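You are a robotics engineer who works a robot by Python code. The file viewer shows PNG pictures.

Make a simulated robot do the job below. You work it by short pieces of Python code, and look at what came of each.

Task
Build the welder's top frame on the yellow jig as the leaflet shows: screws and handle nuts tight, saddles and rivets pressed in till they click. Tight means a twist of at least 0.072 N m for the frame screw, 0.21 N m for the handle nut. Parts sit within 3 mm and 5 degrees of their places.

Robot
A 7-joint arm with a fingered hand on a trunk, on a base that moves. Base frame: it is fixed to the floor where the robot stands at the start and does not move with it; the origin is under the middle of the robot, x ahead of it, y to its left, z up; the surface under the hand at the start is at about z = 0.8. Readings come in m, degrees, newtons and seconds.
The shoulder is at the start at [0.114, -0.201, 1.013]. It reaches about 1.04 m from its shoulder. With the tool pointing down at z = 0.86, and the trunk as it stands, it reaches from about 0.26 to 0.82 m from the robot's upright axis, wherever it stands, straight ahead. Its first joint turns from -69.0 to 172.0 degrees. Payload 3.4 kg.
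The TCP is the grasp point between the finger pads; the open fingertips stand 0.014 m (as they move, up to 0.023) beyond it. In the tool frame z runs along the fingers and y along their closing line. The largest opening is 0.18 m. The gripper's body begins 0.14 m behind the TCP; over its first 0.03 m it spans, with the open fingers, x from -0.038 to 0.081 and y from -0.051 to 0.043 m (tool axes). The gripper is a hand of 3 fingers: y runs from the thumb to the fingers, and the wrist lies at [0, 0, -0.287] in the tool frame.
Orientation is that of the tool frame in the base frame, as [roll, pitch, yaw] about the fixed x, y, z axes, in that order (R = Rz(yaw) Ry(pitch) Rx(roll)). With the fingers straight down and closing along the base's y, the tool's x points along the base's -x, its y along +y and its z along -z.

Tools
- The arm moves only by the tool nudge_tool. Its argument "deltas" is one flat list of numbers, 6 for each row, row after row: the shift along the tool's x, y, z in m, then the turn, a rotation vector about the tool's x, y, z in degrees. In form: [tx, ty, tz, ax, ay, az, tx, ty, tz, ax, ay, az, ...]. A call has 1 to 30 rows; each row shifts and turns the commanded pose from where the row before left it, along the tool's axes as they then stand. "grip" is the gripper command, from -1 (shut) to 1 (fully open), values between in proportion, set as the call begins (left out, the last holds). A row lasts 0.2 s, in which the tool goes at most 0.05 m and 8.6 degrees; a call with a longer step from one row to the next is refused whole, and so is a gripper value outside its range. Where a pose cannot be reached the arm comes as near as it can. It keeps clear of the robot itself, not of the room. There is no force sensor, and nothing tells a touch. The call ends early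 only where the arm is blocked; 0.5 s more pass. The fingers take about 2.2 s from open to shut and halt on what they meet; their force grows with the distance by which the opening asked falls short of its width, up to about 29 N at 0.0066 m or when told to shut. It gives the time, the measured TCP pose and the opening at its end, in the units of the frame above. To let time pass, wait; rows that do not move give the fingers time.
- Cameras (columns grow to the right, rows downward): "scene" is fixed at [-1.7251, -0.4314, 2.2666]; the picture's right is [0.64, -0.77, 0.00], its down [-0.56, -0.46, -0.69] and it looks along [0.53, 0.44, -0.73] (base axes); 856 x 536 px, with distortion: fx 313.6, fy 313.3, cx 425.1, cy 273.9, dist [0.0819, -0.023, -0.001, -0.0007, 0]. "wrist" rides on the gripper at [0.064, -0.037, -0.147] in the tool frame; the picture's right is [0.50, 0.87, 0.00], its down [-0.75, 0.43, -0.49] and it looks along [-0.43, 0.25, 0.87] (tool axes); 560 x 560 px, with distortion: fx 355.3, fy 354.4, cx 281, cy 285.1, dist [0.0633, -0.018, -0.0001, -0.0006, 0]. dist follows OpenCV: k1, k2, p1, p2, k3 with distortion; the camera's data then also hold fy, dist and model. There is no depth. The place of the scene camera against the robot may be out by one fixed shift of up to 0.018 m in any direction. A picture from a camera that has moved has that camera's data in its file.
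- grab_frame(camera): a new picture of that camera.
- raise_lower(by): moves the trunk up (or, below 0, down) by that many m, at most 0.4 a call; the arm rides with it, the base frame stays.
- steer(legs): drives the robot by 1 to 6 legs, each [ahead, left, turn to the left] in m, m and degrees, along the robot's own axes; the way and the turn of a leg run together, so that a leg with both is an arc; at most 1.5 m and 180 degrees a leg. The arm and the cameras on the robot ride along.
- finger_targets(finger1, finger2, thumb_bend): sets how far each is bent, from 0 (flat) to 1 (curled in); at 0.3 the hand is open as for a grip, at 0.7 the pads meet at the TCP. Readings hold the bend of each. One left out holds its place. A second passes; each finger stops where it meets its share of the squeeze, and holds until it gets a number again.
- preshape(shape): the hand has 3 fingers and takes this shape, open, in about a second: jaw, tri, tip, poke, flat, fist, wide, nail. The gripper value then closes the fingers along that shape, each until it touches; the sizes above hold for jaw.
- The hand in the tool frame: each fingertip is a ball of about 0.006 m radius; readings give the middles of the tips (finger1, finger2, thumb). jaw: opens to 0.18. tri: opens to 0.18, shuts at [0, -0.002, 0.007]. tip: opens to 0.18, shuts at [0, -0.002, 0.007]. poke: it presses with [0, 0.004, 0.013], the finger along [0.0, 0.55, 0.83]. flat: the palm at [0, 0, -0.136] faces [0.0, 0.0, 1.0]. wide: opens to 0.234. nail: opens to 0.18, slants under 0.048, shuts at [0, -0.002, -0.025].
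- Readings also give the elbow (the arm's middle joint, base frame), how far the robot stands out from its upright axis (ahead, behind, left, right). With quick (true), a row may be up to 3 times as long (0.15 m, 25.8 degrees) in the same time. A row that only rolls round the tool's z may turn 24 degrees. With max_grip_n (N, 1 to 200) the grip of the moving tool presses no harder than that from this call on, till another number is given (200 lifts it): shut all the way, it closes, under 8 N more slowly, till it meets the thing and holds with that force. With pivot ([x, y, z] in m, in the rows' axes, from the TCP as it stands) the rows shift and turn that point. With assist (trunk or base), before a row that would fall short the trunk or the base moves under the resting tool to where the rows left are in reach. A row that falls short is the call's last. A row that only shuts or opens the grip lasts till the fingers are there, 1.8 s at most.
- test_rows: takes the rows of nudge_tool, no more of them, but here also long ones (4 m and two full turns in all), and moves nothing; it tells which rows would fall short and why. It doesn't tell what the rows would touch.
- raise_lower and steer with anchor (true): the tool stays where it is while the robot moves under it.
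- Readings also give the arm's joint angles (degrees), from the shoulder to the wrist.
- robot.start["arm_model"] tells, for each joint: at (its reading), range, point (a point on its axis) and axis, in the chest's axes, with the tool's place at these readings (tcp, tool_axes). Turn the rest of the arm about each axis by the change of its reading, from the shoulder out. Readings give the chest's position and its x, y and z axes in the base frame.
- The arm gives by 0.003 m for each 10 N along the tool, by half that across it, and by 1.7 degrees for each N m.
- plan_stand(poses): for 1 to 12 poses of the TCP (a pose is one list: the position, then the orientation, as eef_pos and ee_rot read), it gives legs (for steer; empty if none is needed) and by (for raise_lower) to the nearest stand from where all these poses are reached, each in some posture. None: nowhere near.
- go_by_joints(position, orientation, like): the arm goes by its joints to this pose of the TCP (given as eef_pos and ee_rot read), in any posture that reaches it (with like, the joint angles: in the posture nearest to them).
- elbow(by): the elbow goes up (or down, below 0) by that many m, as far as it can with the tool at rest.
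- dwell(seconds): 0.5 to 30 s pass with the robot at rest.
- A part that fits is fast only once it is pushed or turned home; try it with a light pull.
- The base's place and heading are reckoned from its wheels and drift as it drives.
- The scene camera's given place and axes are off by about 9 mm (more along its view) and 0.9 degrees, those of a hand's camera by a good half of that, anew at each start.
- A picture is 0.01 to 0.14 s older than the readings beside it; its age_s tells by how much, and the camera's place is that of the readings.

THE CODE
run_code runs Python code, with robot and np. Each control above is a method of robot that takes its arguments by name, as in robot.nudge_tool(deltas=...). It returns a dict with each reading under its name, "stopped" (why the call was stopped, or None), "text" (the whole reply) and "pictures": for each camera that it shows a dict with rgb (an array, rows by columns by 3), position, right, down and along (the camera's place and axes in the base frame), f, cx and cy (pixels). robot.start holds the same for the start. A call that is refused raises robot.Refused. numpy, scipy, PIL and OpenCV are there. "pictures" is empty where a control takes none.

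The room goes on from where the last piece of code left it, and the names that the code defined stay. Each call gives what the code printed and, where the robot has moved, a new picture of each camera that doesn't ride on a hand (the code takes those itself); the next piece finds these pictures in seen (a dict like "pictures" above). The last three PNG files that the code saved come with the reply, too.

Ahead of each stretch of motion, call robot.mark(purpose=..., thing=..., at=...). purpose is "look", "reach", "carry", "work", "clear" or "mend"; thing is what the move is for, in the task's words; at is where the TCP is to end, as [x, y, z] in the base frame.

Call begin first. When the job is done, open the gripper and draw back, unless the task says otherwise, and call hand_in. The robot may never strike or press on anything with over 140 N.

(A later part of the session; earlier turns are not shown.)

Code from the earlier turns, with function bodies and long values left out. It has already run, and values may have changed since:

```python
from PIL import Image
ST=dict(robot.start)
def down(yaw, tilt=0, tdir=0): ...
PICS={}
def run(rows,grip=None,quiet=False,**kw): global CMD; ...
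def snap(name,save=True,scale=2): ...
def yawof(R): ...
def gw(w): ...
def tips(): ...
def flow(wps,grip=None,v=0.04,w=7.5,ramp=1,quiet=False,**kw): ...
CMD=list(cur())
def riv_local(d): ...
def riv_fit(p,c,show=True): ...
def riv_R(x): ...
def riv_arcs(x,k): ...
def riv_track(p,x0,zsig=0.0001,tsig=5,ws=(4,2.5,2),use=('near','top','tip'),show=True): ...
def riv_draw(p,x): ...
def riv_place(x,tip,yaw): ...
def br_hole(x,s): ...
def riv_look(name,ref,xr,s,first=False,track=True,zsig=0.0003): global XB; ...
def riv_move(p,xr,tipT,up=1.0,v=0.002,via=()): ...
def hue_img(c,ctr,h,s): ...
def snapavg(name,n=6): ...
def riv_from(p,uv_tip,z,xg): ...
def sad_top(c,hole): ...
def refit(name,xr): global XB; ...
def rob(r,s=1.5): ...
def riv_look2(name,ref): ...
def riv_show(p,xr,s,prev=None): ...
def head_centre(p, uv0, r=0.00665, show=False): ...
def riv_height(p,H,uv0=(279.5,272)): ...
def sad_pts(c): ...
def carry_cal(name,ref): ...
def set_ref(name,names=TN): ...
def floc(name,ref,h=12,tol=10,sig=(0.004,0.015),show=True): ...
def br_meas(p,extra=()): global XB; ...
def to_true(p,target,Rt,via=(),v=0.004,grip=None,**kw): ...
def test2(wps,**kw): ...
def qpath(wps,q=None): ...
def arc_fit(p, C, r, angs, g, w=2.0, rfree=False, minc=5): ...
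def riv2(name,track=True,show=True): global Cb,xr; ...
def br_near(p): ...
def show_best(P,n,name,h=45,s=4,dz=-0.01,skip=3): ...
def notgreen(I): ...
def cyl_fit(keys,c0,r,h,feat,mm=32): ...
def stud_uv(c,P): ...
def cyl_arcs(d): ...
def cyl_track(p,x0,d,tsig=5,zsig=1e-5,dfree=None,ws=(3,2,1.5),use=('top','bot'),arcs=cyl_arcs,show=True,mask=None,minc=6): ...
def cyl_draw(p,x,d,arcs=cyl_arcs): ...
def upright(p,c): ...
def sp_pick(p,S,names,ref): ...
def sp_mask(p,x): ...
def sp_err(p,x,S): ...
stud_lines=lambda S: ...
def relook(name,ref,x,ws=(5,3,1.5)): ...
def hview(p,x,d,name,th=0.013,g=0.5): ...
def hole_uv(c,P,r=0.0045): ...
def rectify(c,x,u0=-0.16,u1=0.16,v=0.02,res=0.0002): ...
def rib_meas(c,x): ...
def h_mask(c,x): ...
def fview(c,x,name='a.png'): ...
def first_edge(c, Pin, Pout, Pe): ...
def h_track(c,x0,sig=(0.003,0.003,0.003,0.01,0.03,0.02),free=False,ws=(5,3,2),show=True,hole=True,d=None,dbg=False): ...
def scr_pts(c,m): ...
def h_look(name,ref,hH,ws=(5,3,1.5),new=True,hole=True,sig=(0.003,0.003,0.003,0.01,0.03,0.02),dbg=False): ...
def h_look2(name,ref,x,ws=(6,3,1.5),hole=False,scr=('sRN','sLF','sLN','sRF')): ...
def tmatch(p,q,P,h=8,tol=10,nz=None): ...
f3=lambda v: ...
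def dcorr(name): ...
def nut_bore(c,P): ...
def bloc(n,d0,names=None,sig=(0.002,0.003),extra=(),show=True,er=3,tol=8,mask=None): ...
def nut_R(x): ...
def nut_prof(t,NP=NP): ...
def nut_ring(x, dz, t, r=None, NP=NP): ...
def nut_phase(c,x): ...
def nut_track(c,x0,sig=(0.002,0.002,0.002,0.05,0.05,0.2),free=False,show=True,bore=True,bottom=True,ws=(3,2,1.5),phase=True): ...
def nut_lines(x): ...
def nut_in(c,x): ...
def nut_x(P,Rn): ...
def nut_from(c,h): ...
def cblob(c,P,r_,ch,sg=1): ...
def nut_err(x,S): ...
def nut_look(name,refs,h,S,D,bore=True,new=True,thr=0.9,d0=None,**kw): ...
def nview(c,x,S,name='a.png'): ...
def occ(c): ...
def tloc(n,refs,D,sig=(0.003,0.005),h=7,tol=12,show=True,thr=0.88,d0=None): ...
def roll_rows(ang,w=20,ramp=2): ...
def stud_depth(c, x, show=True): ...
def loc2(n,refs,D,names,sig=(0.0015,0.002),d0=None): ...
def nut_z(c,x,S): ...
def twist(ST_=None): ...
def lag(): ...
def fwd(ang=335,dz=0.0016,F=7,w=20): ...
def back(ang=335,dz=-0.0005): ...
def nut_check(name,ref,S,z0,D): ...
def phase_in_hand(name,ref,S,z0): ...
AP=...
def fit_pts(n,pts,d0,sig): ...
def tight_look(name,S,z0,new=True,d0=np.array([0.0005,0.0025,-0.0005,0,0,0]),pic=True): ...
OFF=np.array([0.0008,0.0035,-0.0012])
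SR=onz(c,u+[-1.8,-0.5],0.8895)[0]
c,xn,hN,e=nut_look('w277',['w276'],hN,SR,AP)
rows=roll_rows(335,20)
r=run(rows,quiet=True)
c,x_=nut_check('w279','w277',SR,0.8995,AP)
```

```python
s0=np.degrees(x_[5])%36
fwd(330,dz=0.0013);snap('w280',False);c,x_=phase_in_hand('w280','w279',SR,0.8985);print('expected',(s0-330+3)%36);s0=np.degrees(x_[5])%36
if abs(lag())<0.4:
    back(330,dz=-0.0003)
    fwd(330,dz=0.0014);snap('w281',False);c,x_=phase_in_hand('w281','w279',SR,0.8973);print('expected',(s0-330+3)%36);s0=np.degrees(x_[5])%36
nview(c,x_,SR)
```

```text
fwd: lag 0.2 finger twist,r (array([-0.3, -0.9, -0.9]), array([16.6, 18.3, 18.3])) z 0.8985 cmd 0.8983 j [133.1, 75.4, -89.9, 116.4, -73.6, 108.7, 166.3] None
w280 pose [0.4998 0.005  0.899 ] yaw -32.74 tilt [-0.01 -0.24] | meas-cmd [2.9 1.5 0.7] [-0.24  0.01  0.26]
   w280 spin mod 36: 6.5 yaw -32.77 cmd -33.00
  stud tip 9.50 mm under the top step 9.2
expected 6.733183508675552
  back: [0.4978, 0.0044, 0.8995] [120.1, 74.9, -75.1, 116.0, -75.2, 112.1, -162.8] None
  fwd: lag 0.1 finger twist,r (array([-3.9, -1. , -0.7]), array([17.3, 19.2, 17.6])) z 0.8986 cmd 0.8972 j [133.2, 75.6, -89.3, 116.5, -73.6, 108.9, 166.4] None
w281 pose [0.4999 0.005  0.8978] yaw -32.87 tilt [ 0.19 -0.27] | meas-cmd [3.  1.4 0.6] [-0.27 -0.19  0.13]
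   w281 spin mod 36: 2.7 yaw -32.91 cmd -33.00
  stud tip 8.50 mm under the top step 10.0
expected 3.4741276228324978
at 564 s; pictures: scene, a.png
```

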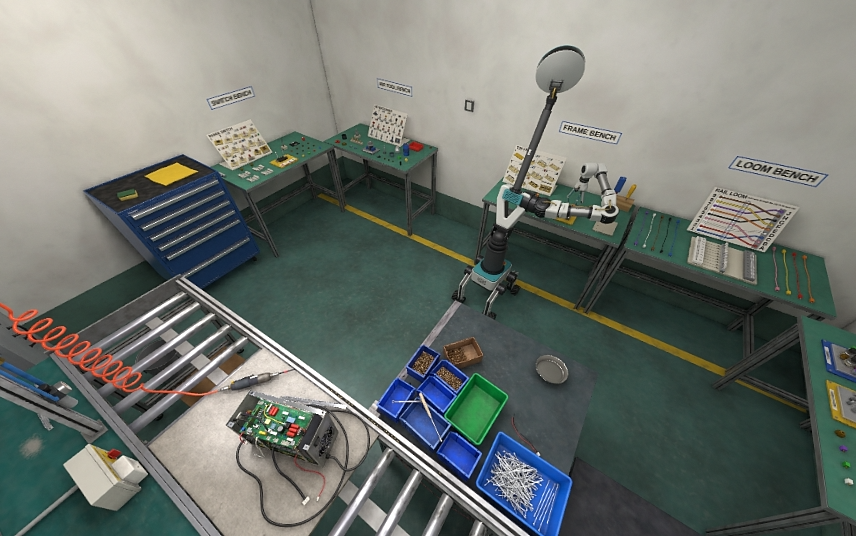

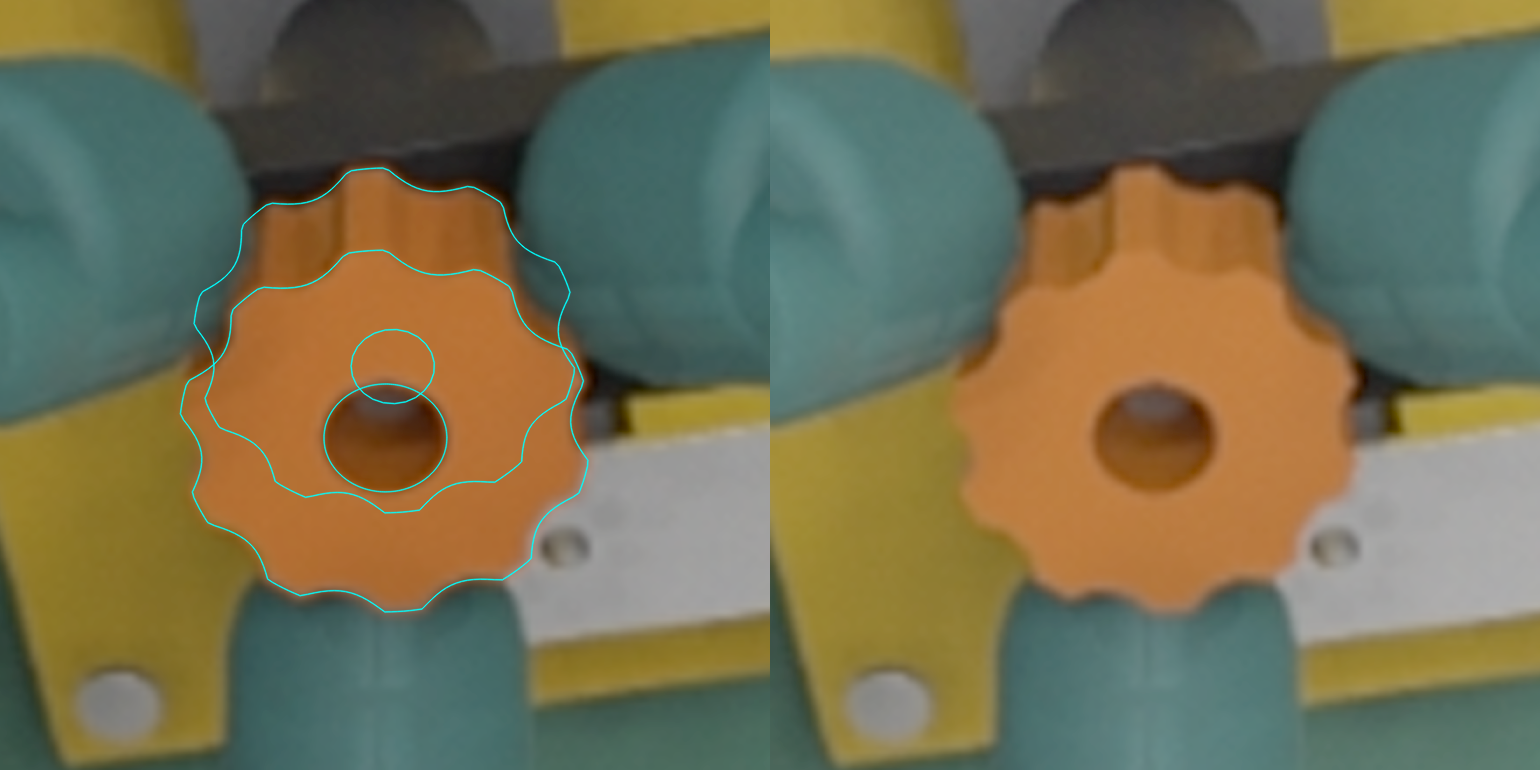

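```python
back(330,dz=-0.0003)
fwd(330,dz=0.0014);snap('w282',False);c,x_=phase_in_hand('w282','w279',SR,0.896);print('expected',(s0-330+3)%36);s0=np.degrees(x_[5])%36
if abs(lag())<0.4:
    back(330,dz=-0.0004)
    c,x_=nut_check('w283','w279',SR,0.896,AP);s0=np.degrees(x_[5])%36
nview(c,x_,SR)
```

```text
back: [0.4988, 0.0051, 0.8978] [121.8, 75.0, -76.9, 116.2, -75.1, 111.8, -162.9] None
  fwd: lag 0.2 finger twist,r (array([ 0.6, -1.3, -2.2]), array([17.7, 17.9, 18. ])) z 0.8969 cmd 0.8961 j [129.8, 75.5, -86.8, 116.4, -74.3, 109.0, 166.3] None
w282 pose [0.4988 0.0057 0.8958] yaw -32.75 tilt [-0.15 -0.21] | meas-cmd [ 2.   2.2 -0.3] [-0.21  0.15  0.25]
   w282 spin mod 36: 34.6 yaw -32.78 cmd -33.00
  stud tip 7.00 mm under the top step 13.2
expected 35.658499247006716
  back: [0.4986, 0.0054, 0.8973] [118.9, 75.1, -74.3, 116.5, -75.5, 111.7, -162.8] None
w283 pose [0.4992 0.0059 0.8958] yaw 297.31 tilt [-0.03  0.14] | meas-cmd [ 2.4  2.3 -0.7] [0.14 0.03 0.31]
  tloc w283 [-0.59  1.14  0.7  -0.3  -0.26 -0.14] true-cmd [ 1.8  3.5 -0. ] {'rivF': 0.1, 'sRN': 0.1, 'sRF': 0.1, 'tNf': 0.1, 'tFf': 0.1, 'RHN': 0.2, 'cRN': 0.1, 'cRF': 0.1, 'pRN': 0.2, 'J4': 0.5}
  nut top [0.4988 0.0072 0.8968] tilt [0.17 0.43] spin -1.7 | in hand [ 0.09  0.28 -0.36] [0.06 0.47] {'top': (146, 0.38), 'bore': (32, 0.07), 'bot': (40, 0.15)} 
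  nut bottom - stud top [ -0.14  -0.05 -11.95] tilt [0.17 0.43]
  stud tip 7.30 mm under the top step 11.6
  hand-stud [-0.29 -0.12  6.98] yaw 297.17 nut z on axis (0.89662, 0.07)
at 581 s; pictures: scene, a.png
```

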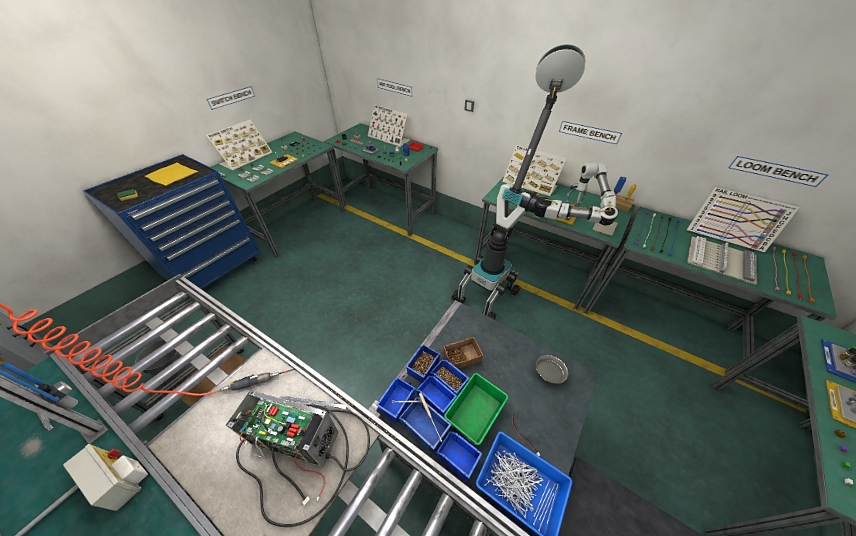

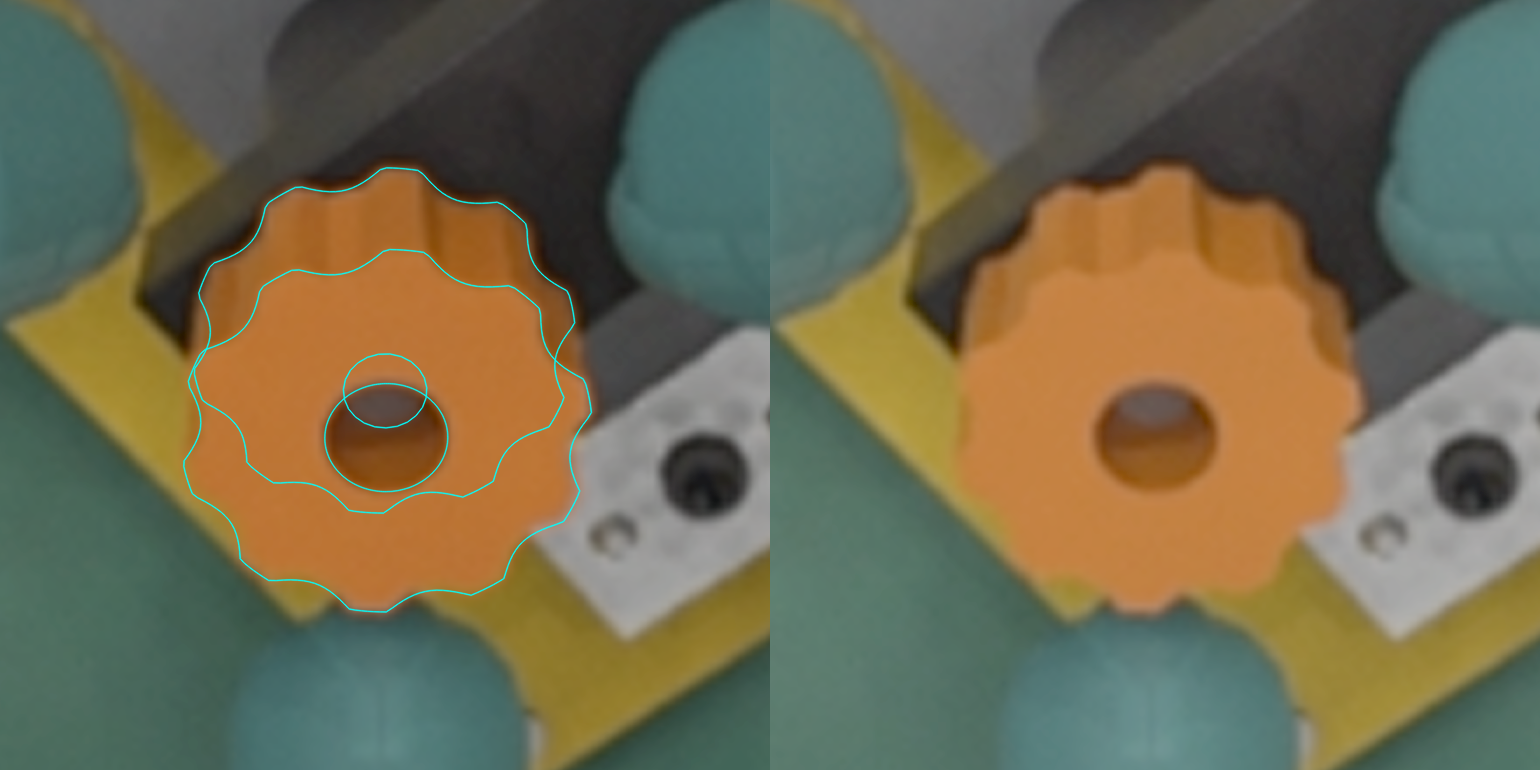

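```python
fwd(170,dz=0.001,F=16,w=16)
c,x_=tight_look('w284',SR,0.8958);print('expected if free',(s0-170+3)%36)
```

```text
fwd: lag 0.3 finger twist,r (array([-10.9,  -6.7,   2.3]), array([16.8, 16.2, 17.2])) z 0.8949 cmd 0.8955 j [127.9, 75.6, -84.1, 116.7, -74.4, 109.7, 6.7] None
w284 pose [0.4991 0.0065 0.8944] yaw 127.26 tilt [0.29 0.02] | meas-cmd [ 2.3  2.9 -1.1] [ 0.02 -0.29  0.26]
   w284 3 cmd yaw 127.0 lag cam 0.29 enc 0.26 0.30 spin 20.8 hand [-0.8  1.1  6.1] nut [-0.1  0.6  7. ] fingers (array([-10.9,  -6.7,   2.3]), array([16.8, 16.2, 17.2]))
  stud tip 6.80 mm under the top step 48.6
expected if free 11.251982960661678
at 586 s; pictures: scene, a.png
```

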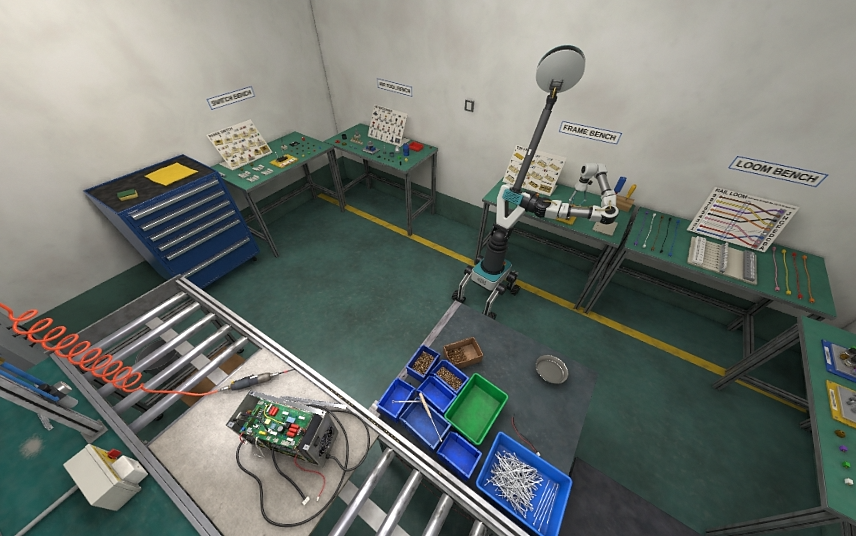

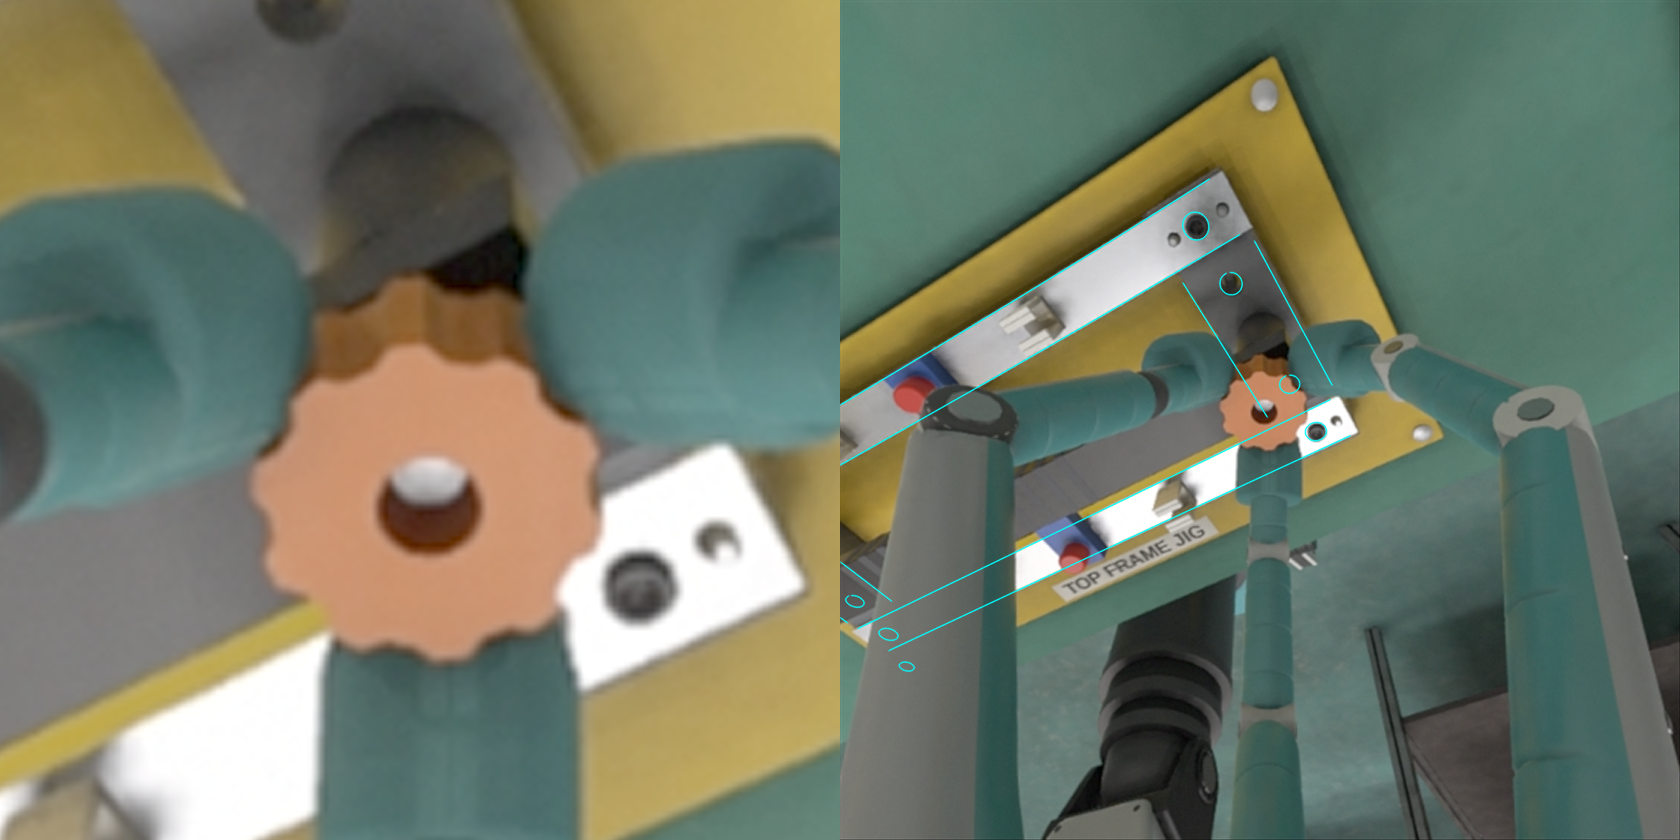

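```python
run(roll_rows(32,7,1),quiet=True,grip=gw(0.012),max_grip_n=20)
c,x_=tight_look('w285',SR,0.8958);print('expected if it followed',(20.8-32)%36)
```

```text
w285 pose [0.4985 0.0061 0.8946] yaw 95.31 tilt [ 0.12 -0.1 ] | meas-cmd [ 1.7  2.5 -0.9] [-0.11 -0.12  0.31]
   w285 4 cmd yaw 95.0 lag cam 0.47 enc 0.31 0.30 spin 27.3 hand [-0.6  1.1  5.7] nut [-0.1  0.4  6.9] fingers (array([-9.8, -6.7,  2.3]), array([15.7, 16.2, 17.2]))
  stud tip 6.80 mm under the top step 48.2
expected if it followed 24.8
at 587 s; pictures: scene, a.png
```

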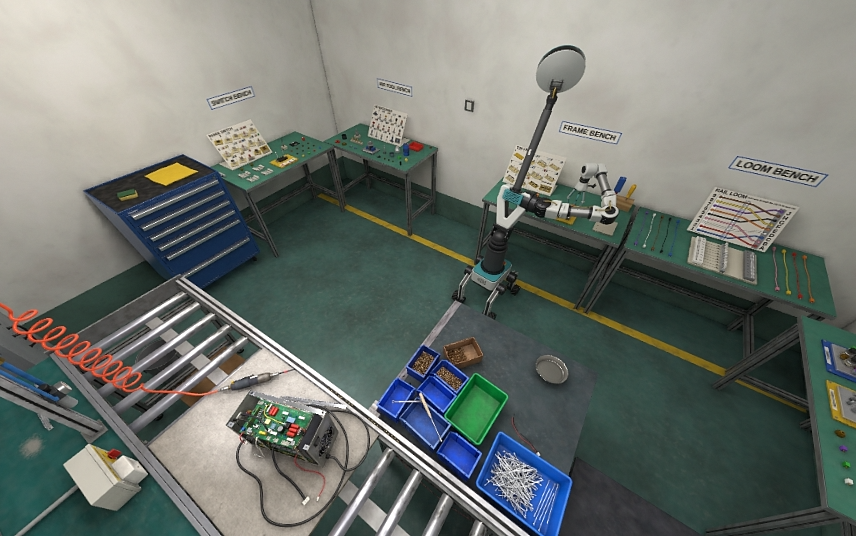

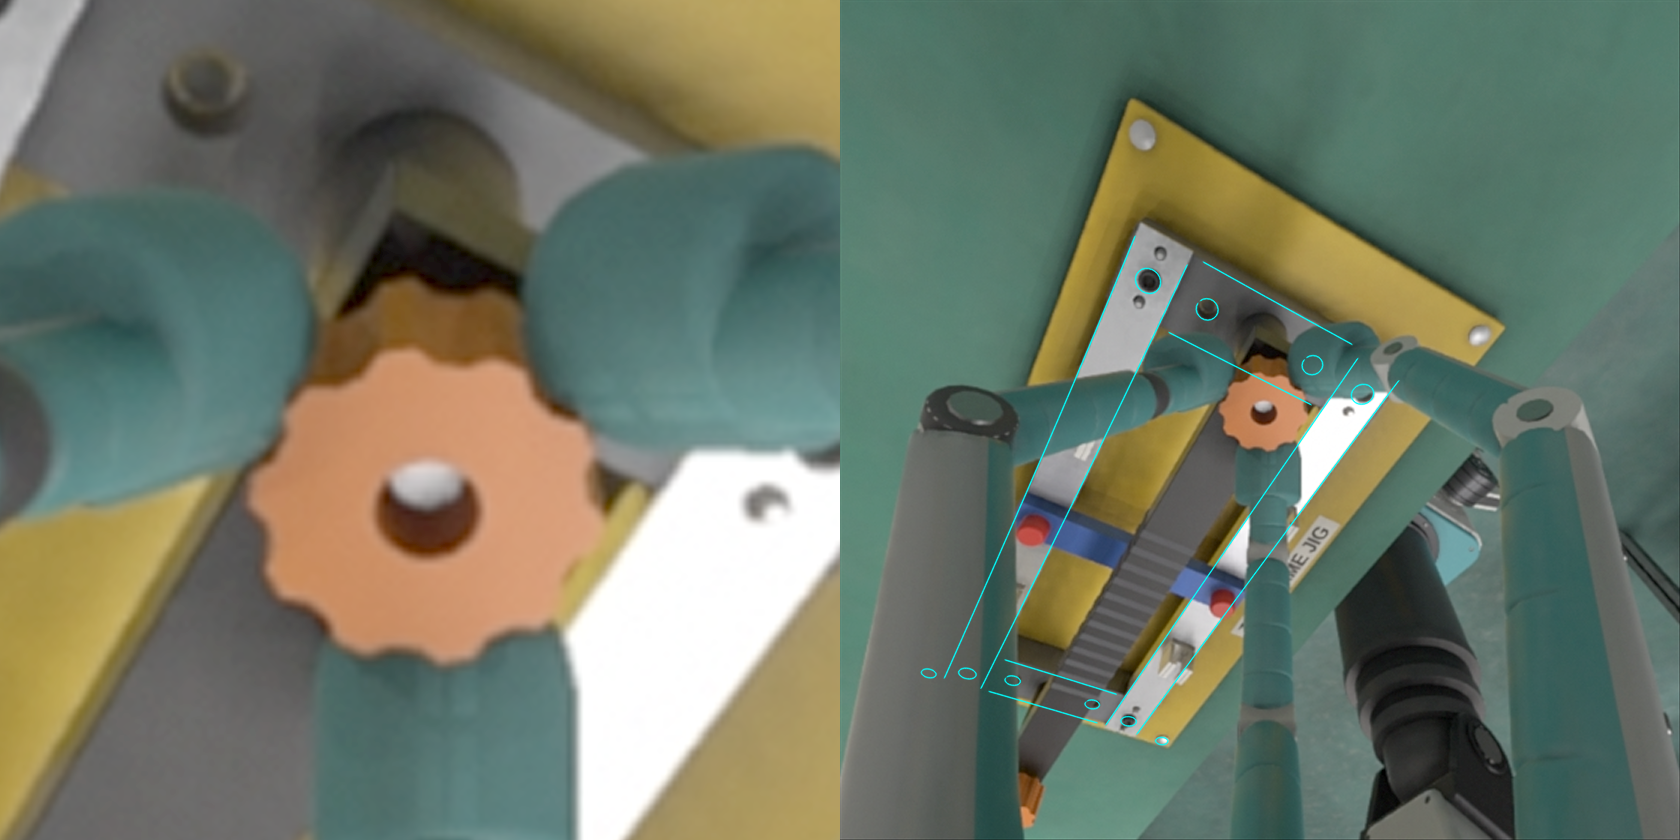

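```python
run(roll_rows(26,6,1),quiet=True)
c,x_=tight_look('w286',SR,0.8958);print('expected if it followed',(27.3-26)%36)
```

```text
w286 pose [0.498  0.0045 0.894 ] yaw 69.72 tilt [ 0.19 -0.06] | meas-cmd [ 1.2  1.  -1.5] [-0.06 -0.18  0.72]
   w286 5 cmd yaw 69.0 lag cam 0.70 enc 0.72 0.80 spin 6.9 hand [-1.3  0.4  5.9] nut [-0.5  0.3  6.9] fingers (array([-9.8, -3.3,  2.3]), array([15.7, 17.8, 17.2]))
  stud tip 6.40 mm under the top step 35.0
expected if it followed 1.3000000000000007
at 589 s; pictures: scene, a.png
```

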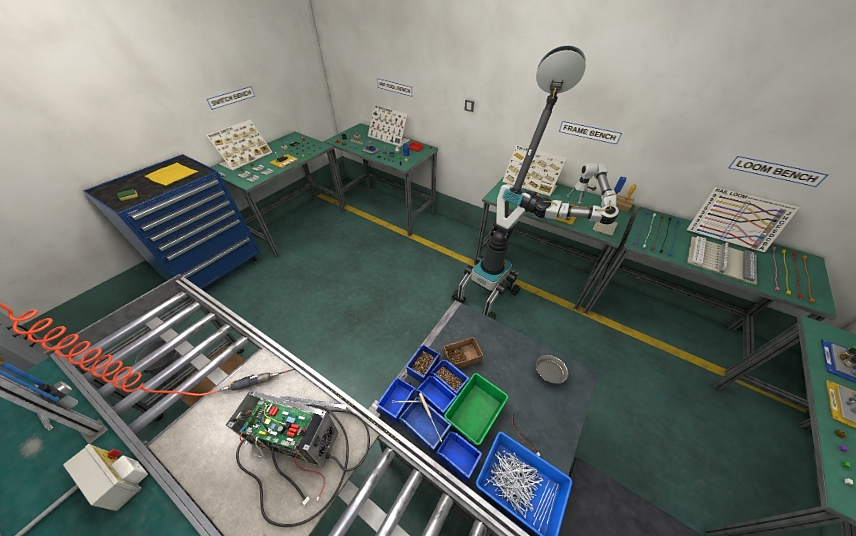

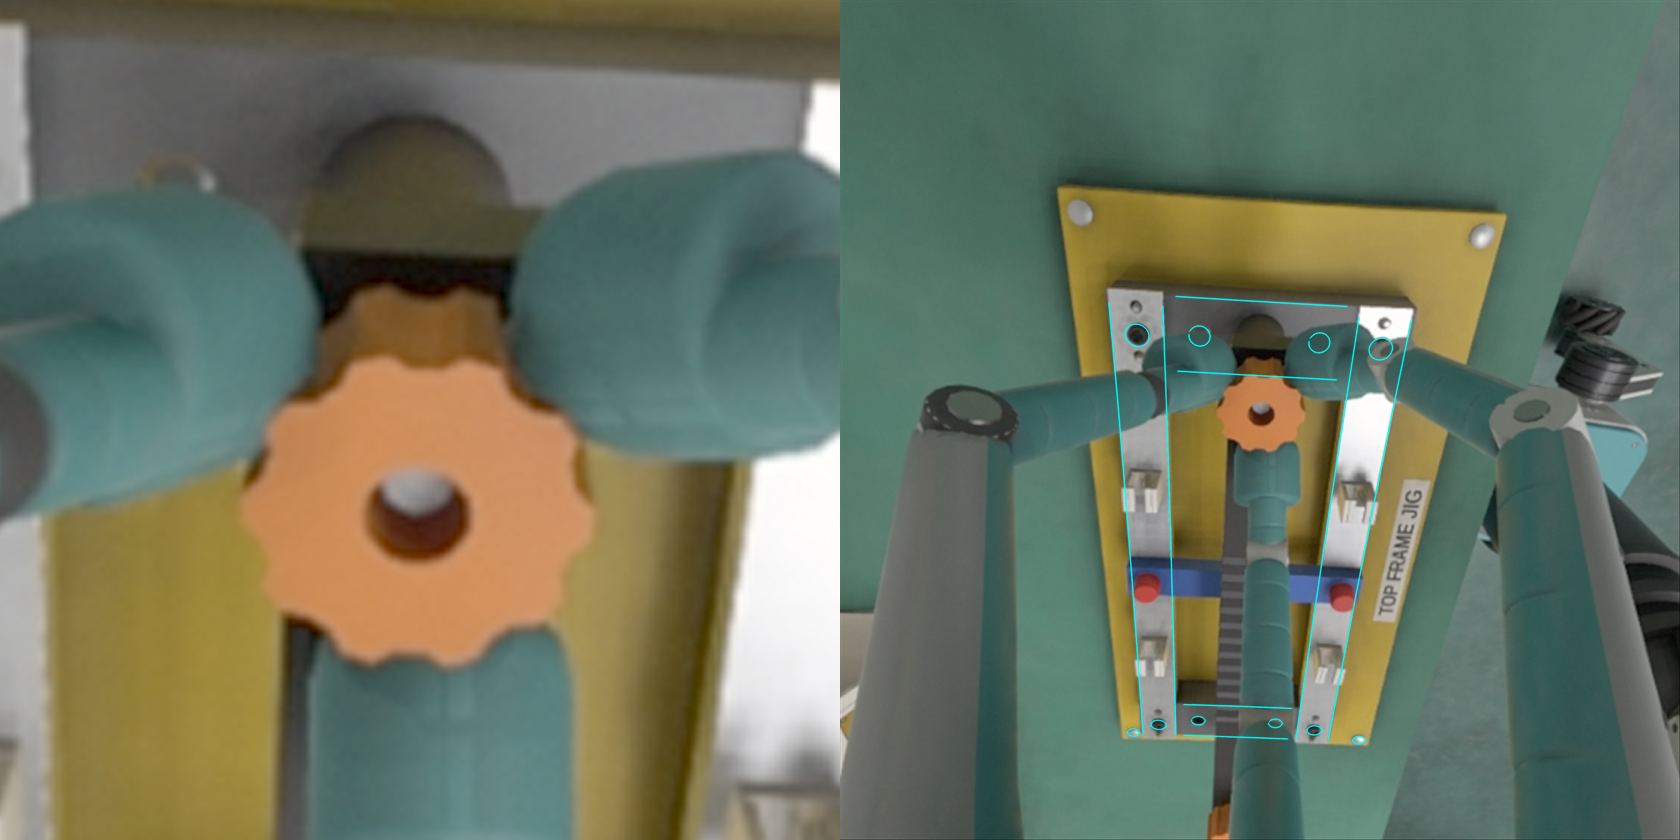

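```python
run(roll_rows(18,5,1),quiet=True)
c,x_=tight_look('w287',SR,0.8958);print('expected if it followed',(6.9-18)%36,ST['joint angles'])
```

```text
w287 pose [0.4976 0.0051 0.8955] yaw 52.23 tilt [ 0.11 -0.26] | meas-cmd [ 0.7  1.5 -0. ] [-0.26 -0.11  1.23]
   w287 4 cmd yaw 51.0 lag cam 1.29 enc 1.23 1.30 spin 32.1 hand [-1.3  0.7  5.4] nut [-0.5  0.5  7. ] fingers (array([-6.7, -8.9,  2.3]), array([14.9, 16.7, 17.2]))
  stud tip 6.50 mm under the top step 38.2
expected if it followed 24.9 [130.3, 75.5, -86.4, 116.7, -73.9, 109.4, 81.8]
at 591 s; pictures: scene, a.png
```

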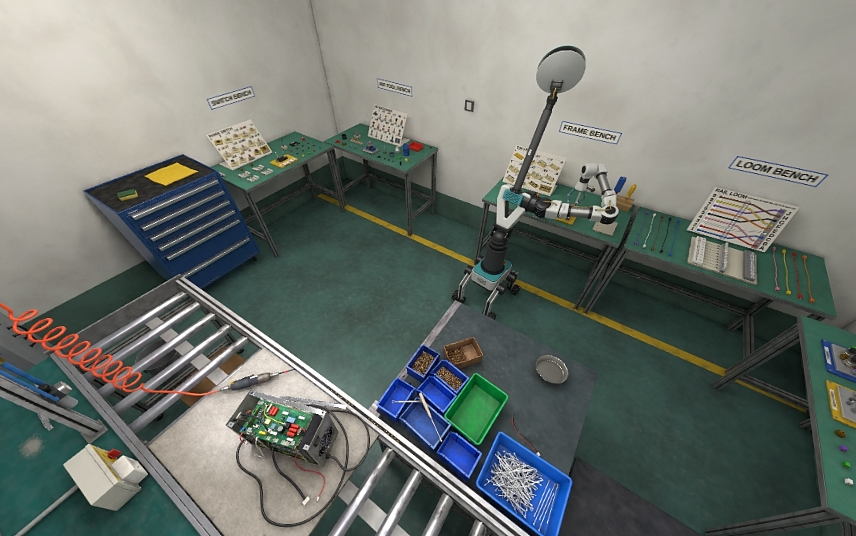

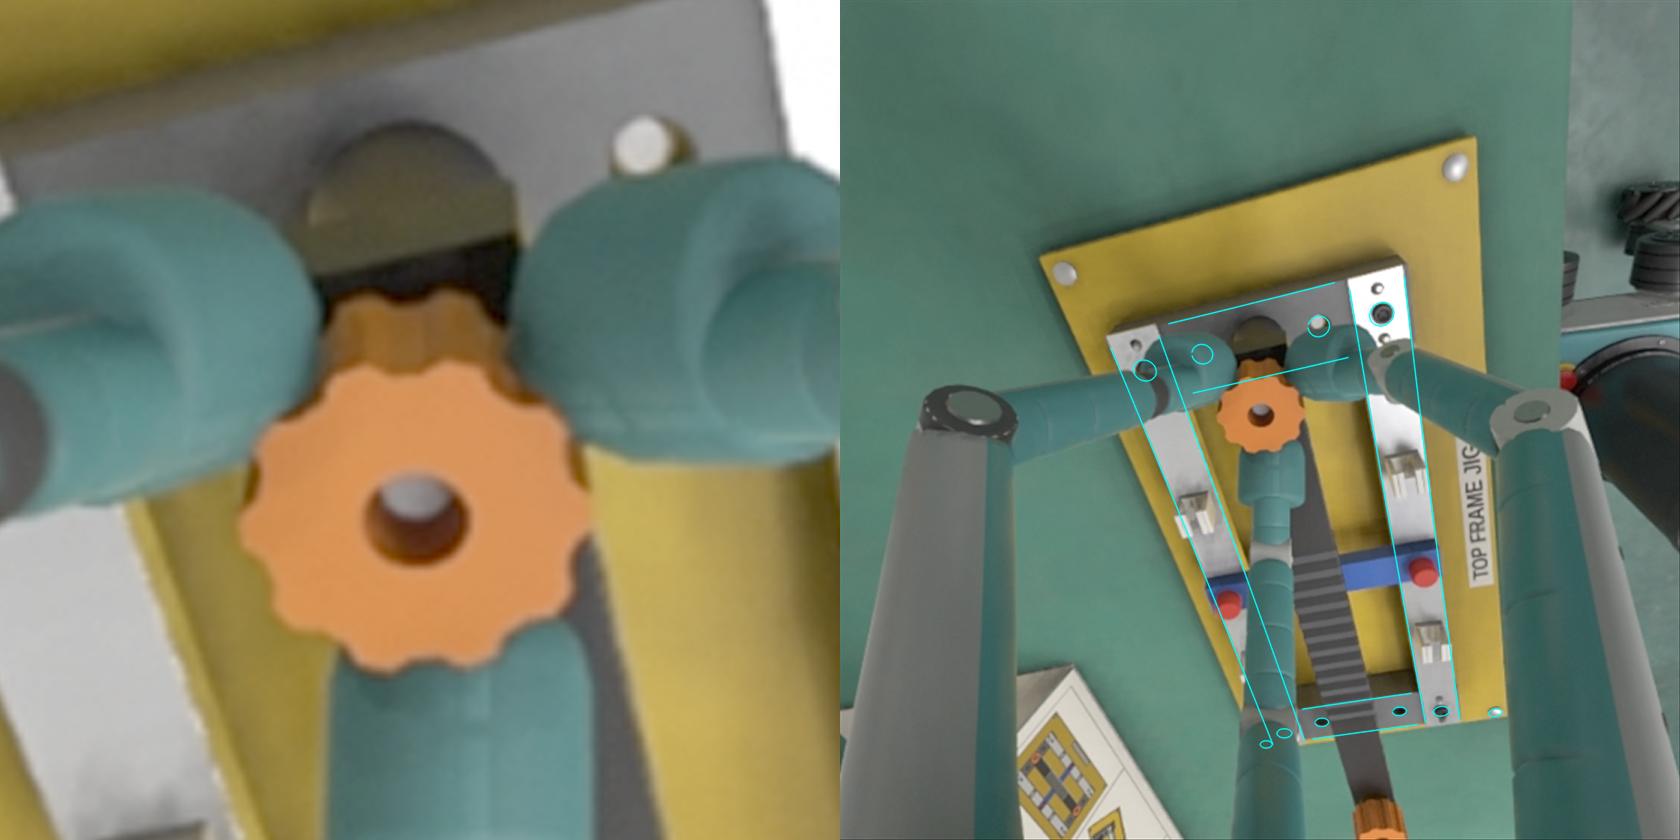

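```python
robot.mark(purpose='clear',thing='handle nut',at=[float(SR[0]),float(SR[1]),0.93])
j0=ST['joint angles'];run([[0]*6],grip=gw(0.05),quiet=True);print(j0,ST['joint angles'])
c,x_=tight_look('w288',SR,0.8958)
print('spring-back',yawof(PICS['w287']['cal']['pose'][1])-yawof(c['pose'][1]))
Image.fromarray(((c['rgb']/255.)**0.75*255).astype(np.uint8)).resize((1400,1400),Image.LANCZOS).save('b.png')
```

```text
[130.3, 75.5, -86.4, 116.7, -73.9, 109.4, 81.8] [130.3, 75.4, -86.4, 116.6, -73.9, 109.5, 82.8]
w288 pose [0.4982 0.0074 0.8961] yaw 51.19 tilt [ 0.16 -0.35] | meas-cmd [1.4 3.8 0.6] [-0.35 -0.16  0.19]
   w288 4 cmd yaw 51.0 lag cam 0.12 enc 0.19 0.30 spin 33.0 hand [-1.4  1.1  5.9] nut [-1.3  0.1  6.6] fingers (array([-0.7,  0.9, -0.5]), array([32.2, 31.2, 31.7]))
  stud tip 6.80 mm under the top step 26.5
spring-back 1.1653405137899426
at 592 s; pictures: scene, a.png, b.png
```

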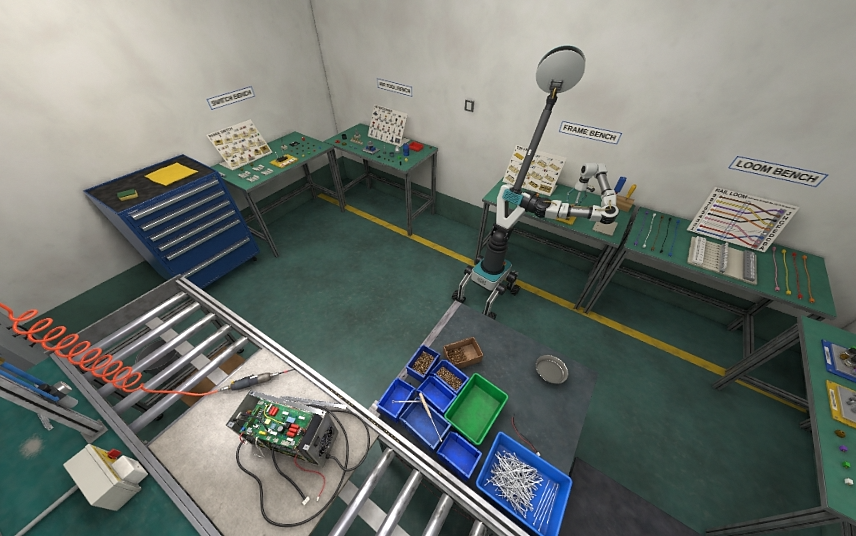

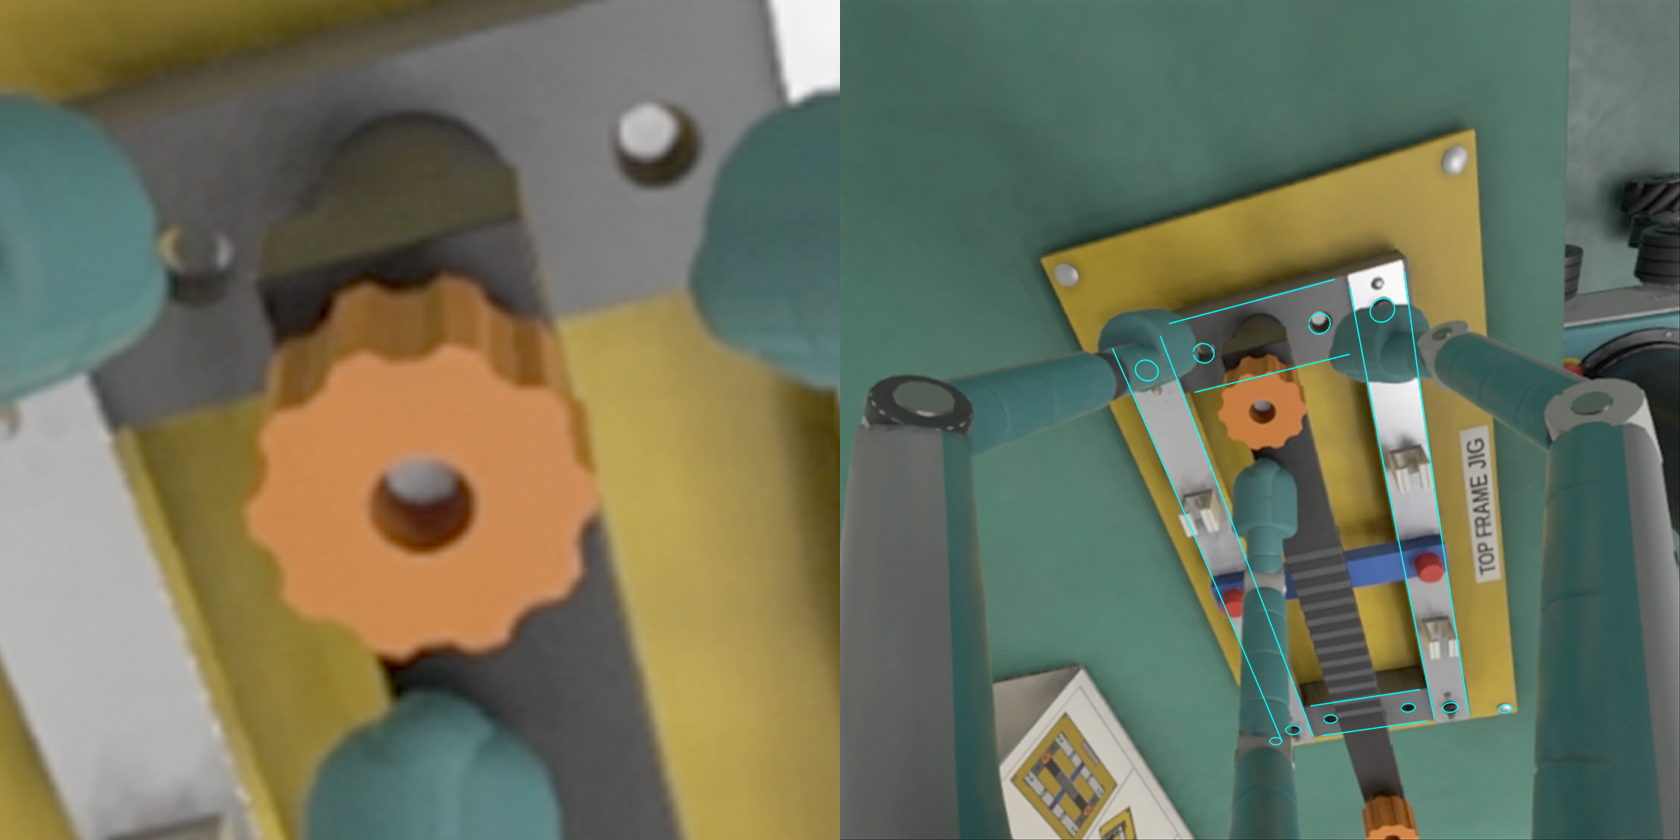

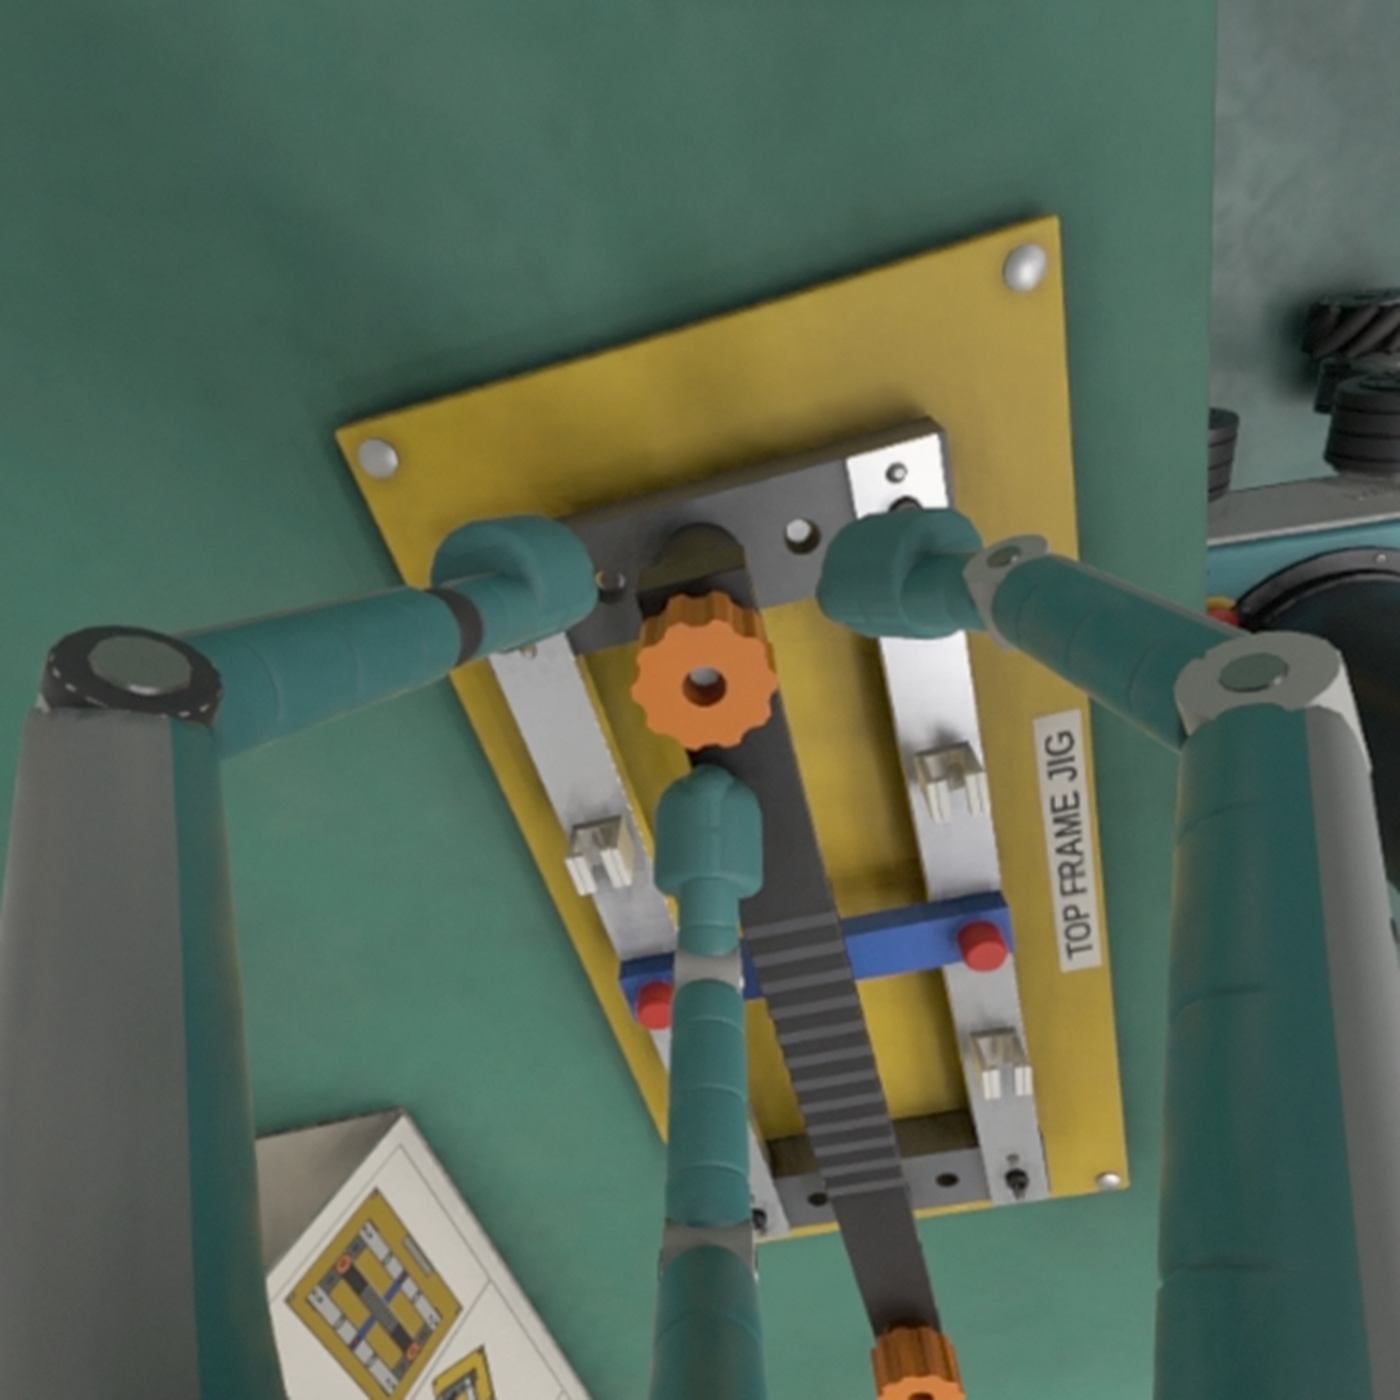

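```python
p0=CMD[0]+OFF;Ye=yawof(CMD[1])
for E,Re in ((np.array([0.46,0.10,1.03]),down(Ye+10,8,80)),):
    wps=[(p0+[0,0,0.022],CMD[1],0.012),(p0+[-0.01,0.03,0.06],down(Ye+3,3,80),0.025),(E,Re,0.03)]
    r=test2(wps);print(r['text']);qpath(wps)
```

```text
9 every row is in reach
every row is in reach
fingertips at the last pose, as now bent (base frame): [[0.433, 0.082, 1.021], [0.46, 0.13, 1.028], [0.489, 0.084, 1.021]]
[0.498 0.007 0.916] [132.  75. -86. 114. -73. 112.  82.] 0.0
[0.488 0.037 0.954] [134.  72. -83. 114. -67. 112.  84.] 0.0
[0.46 0.1  1.03] [140.  64. -79. 112. -56. 113.  88.] 0.0
at 592 s; pictures: scene
```

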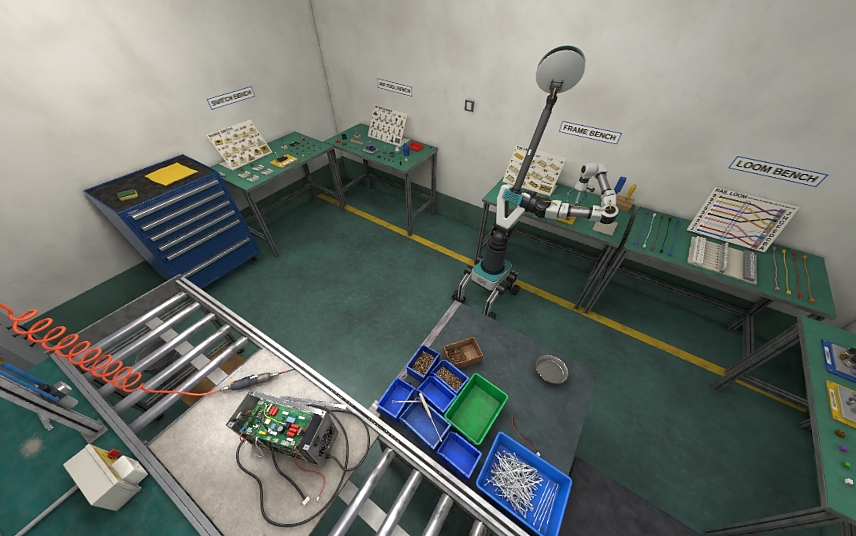

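```python
robot.mark(purpose='clear',thing='top frame',at=[0.46,0.10,1.03])
wps[0]=(wps[0][0],wps[0][1],0.018)
flow(wps,grip=1.0)
p=snap('w289',False);print(ST['gripper_width'])
Image.fromarray(((p['rgb']/255.)**0.75*255).astype(np.uint8)).resize((1400,1400),Image.LANCZOS).save('b.png')
```

```text
t 595.3 pos [0.4613, 0.0997, 1.0311] rot [177.7, 7.6, -119.1] w 0.1802 q [139.9, 63.7, -78.6, 112.5, -55.9, 112.2, 88.8] stop None
   meas-cmd mm [ 2.1  3.2 -0.1] deg [-0.12 -0.3   0.03]
w289 pose [0.4609 0.098  1.0316] yaw 61.28 tilt [1.83 7.56] | meas-cmd [1.7 1.5 0.4] [-0.3  -0.47  0.11]
0.1802
at 595 s; pictures: scene, b.png
```

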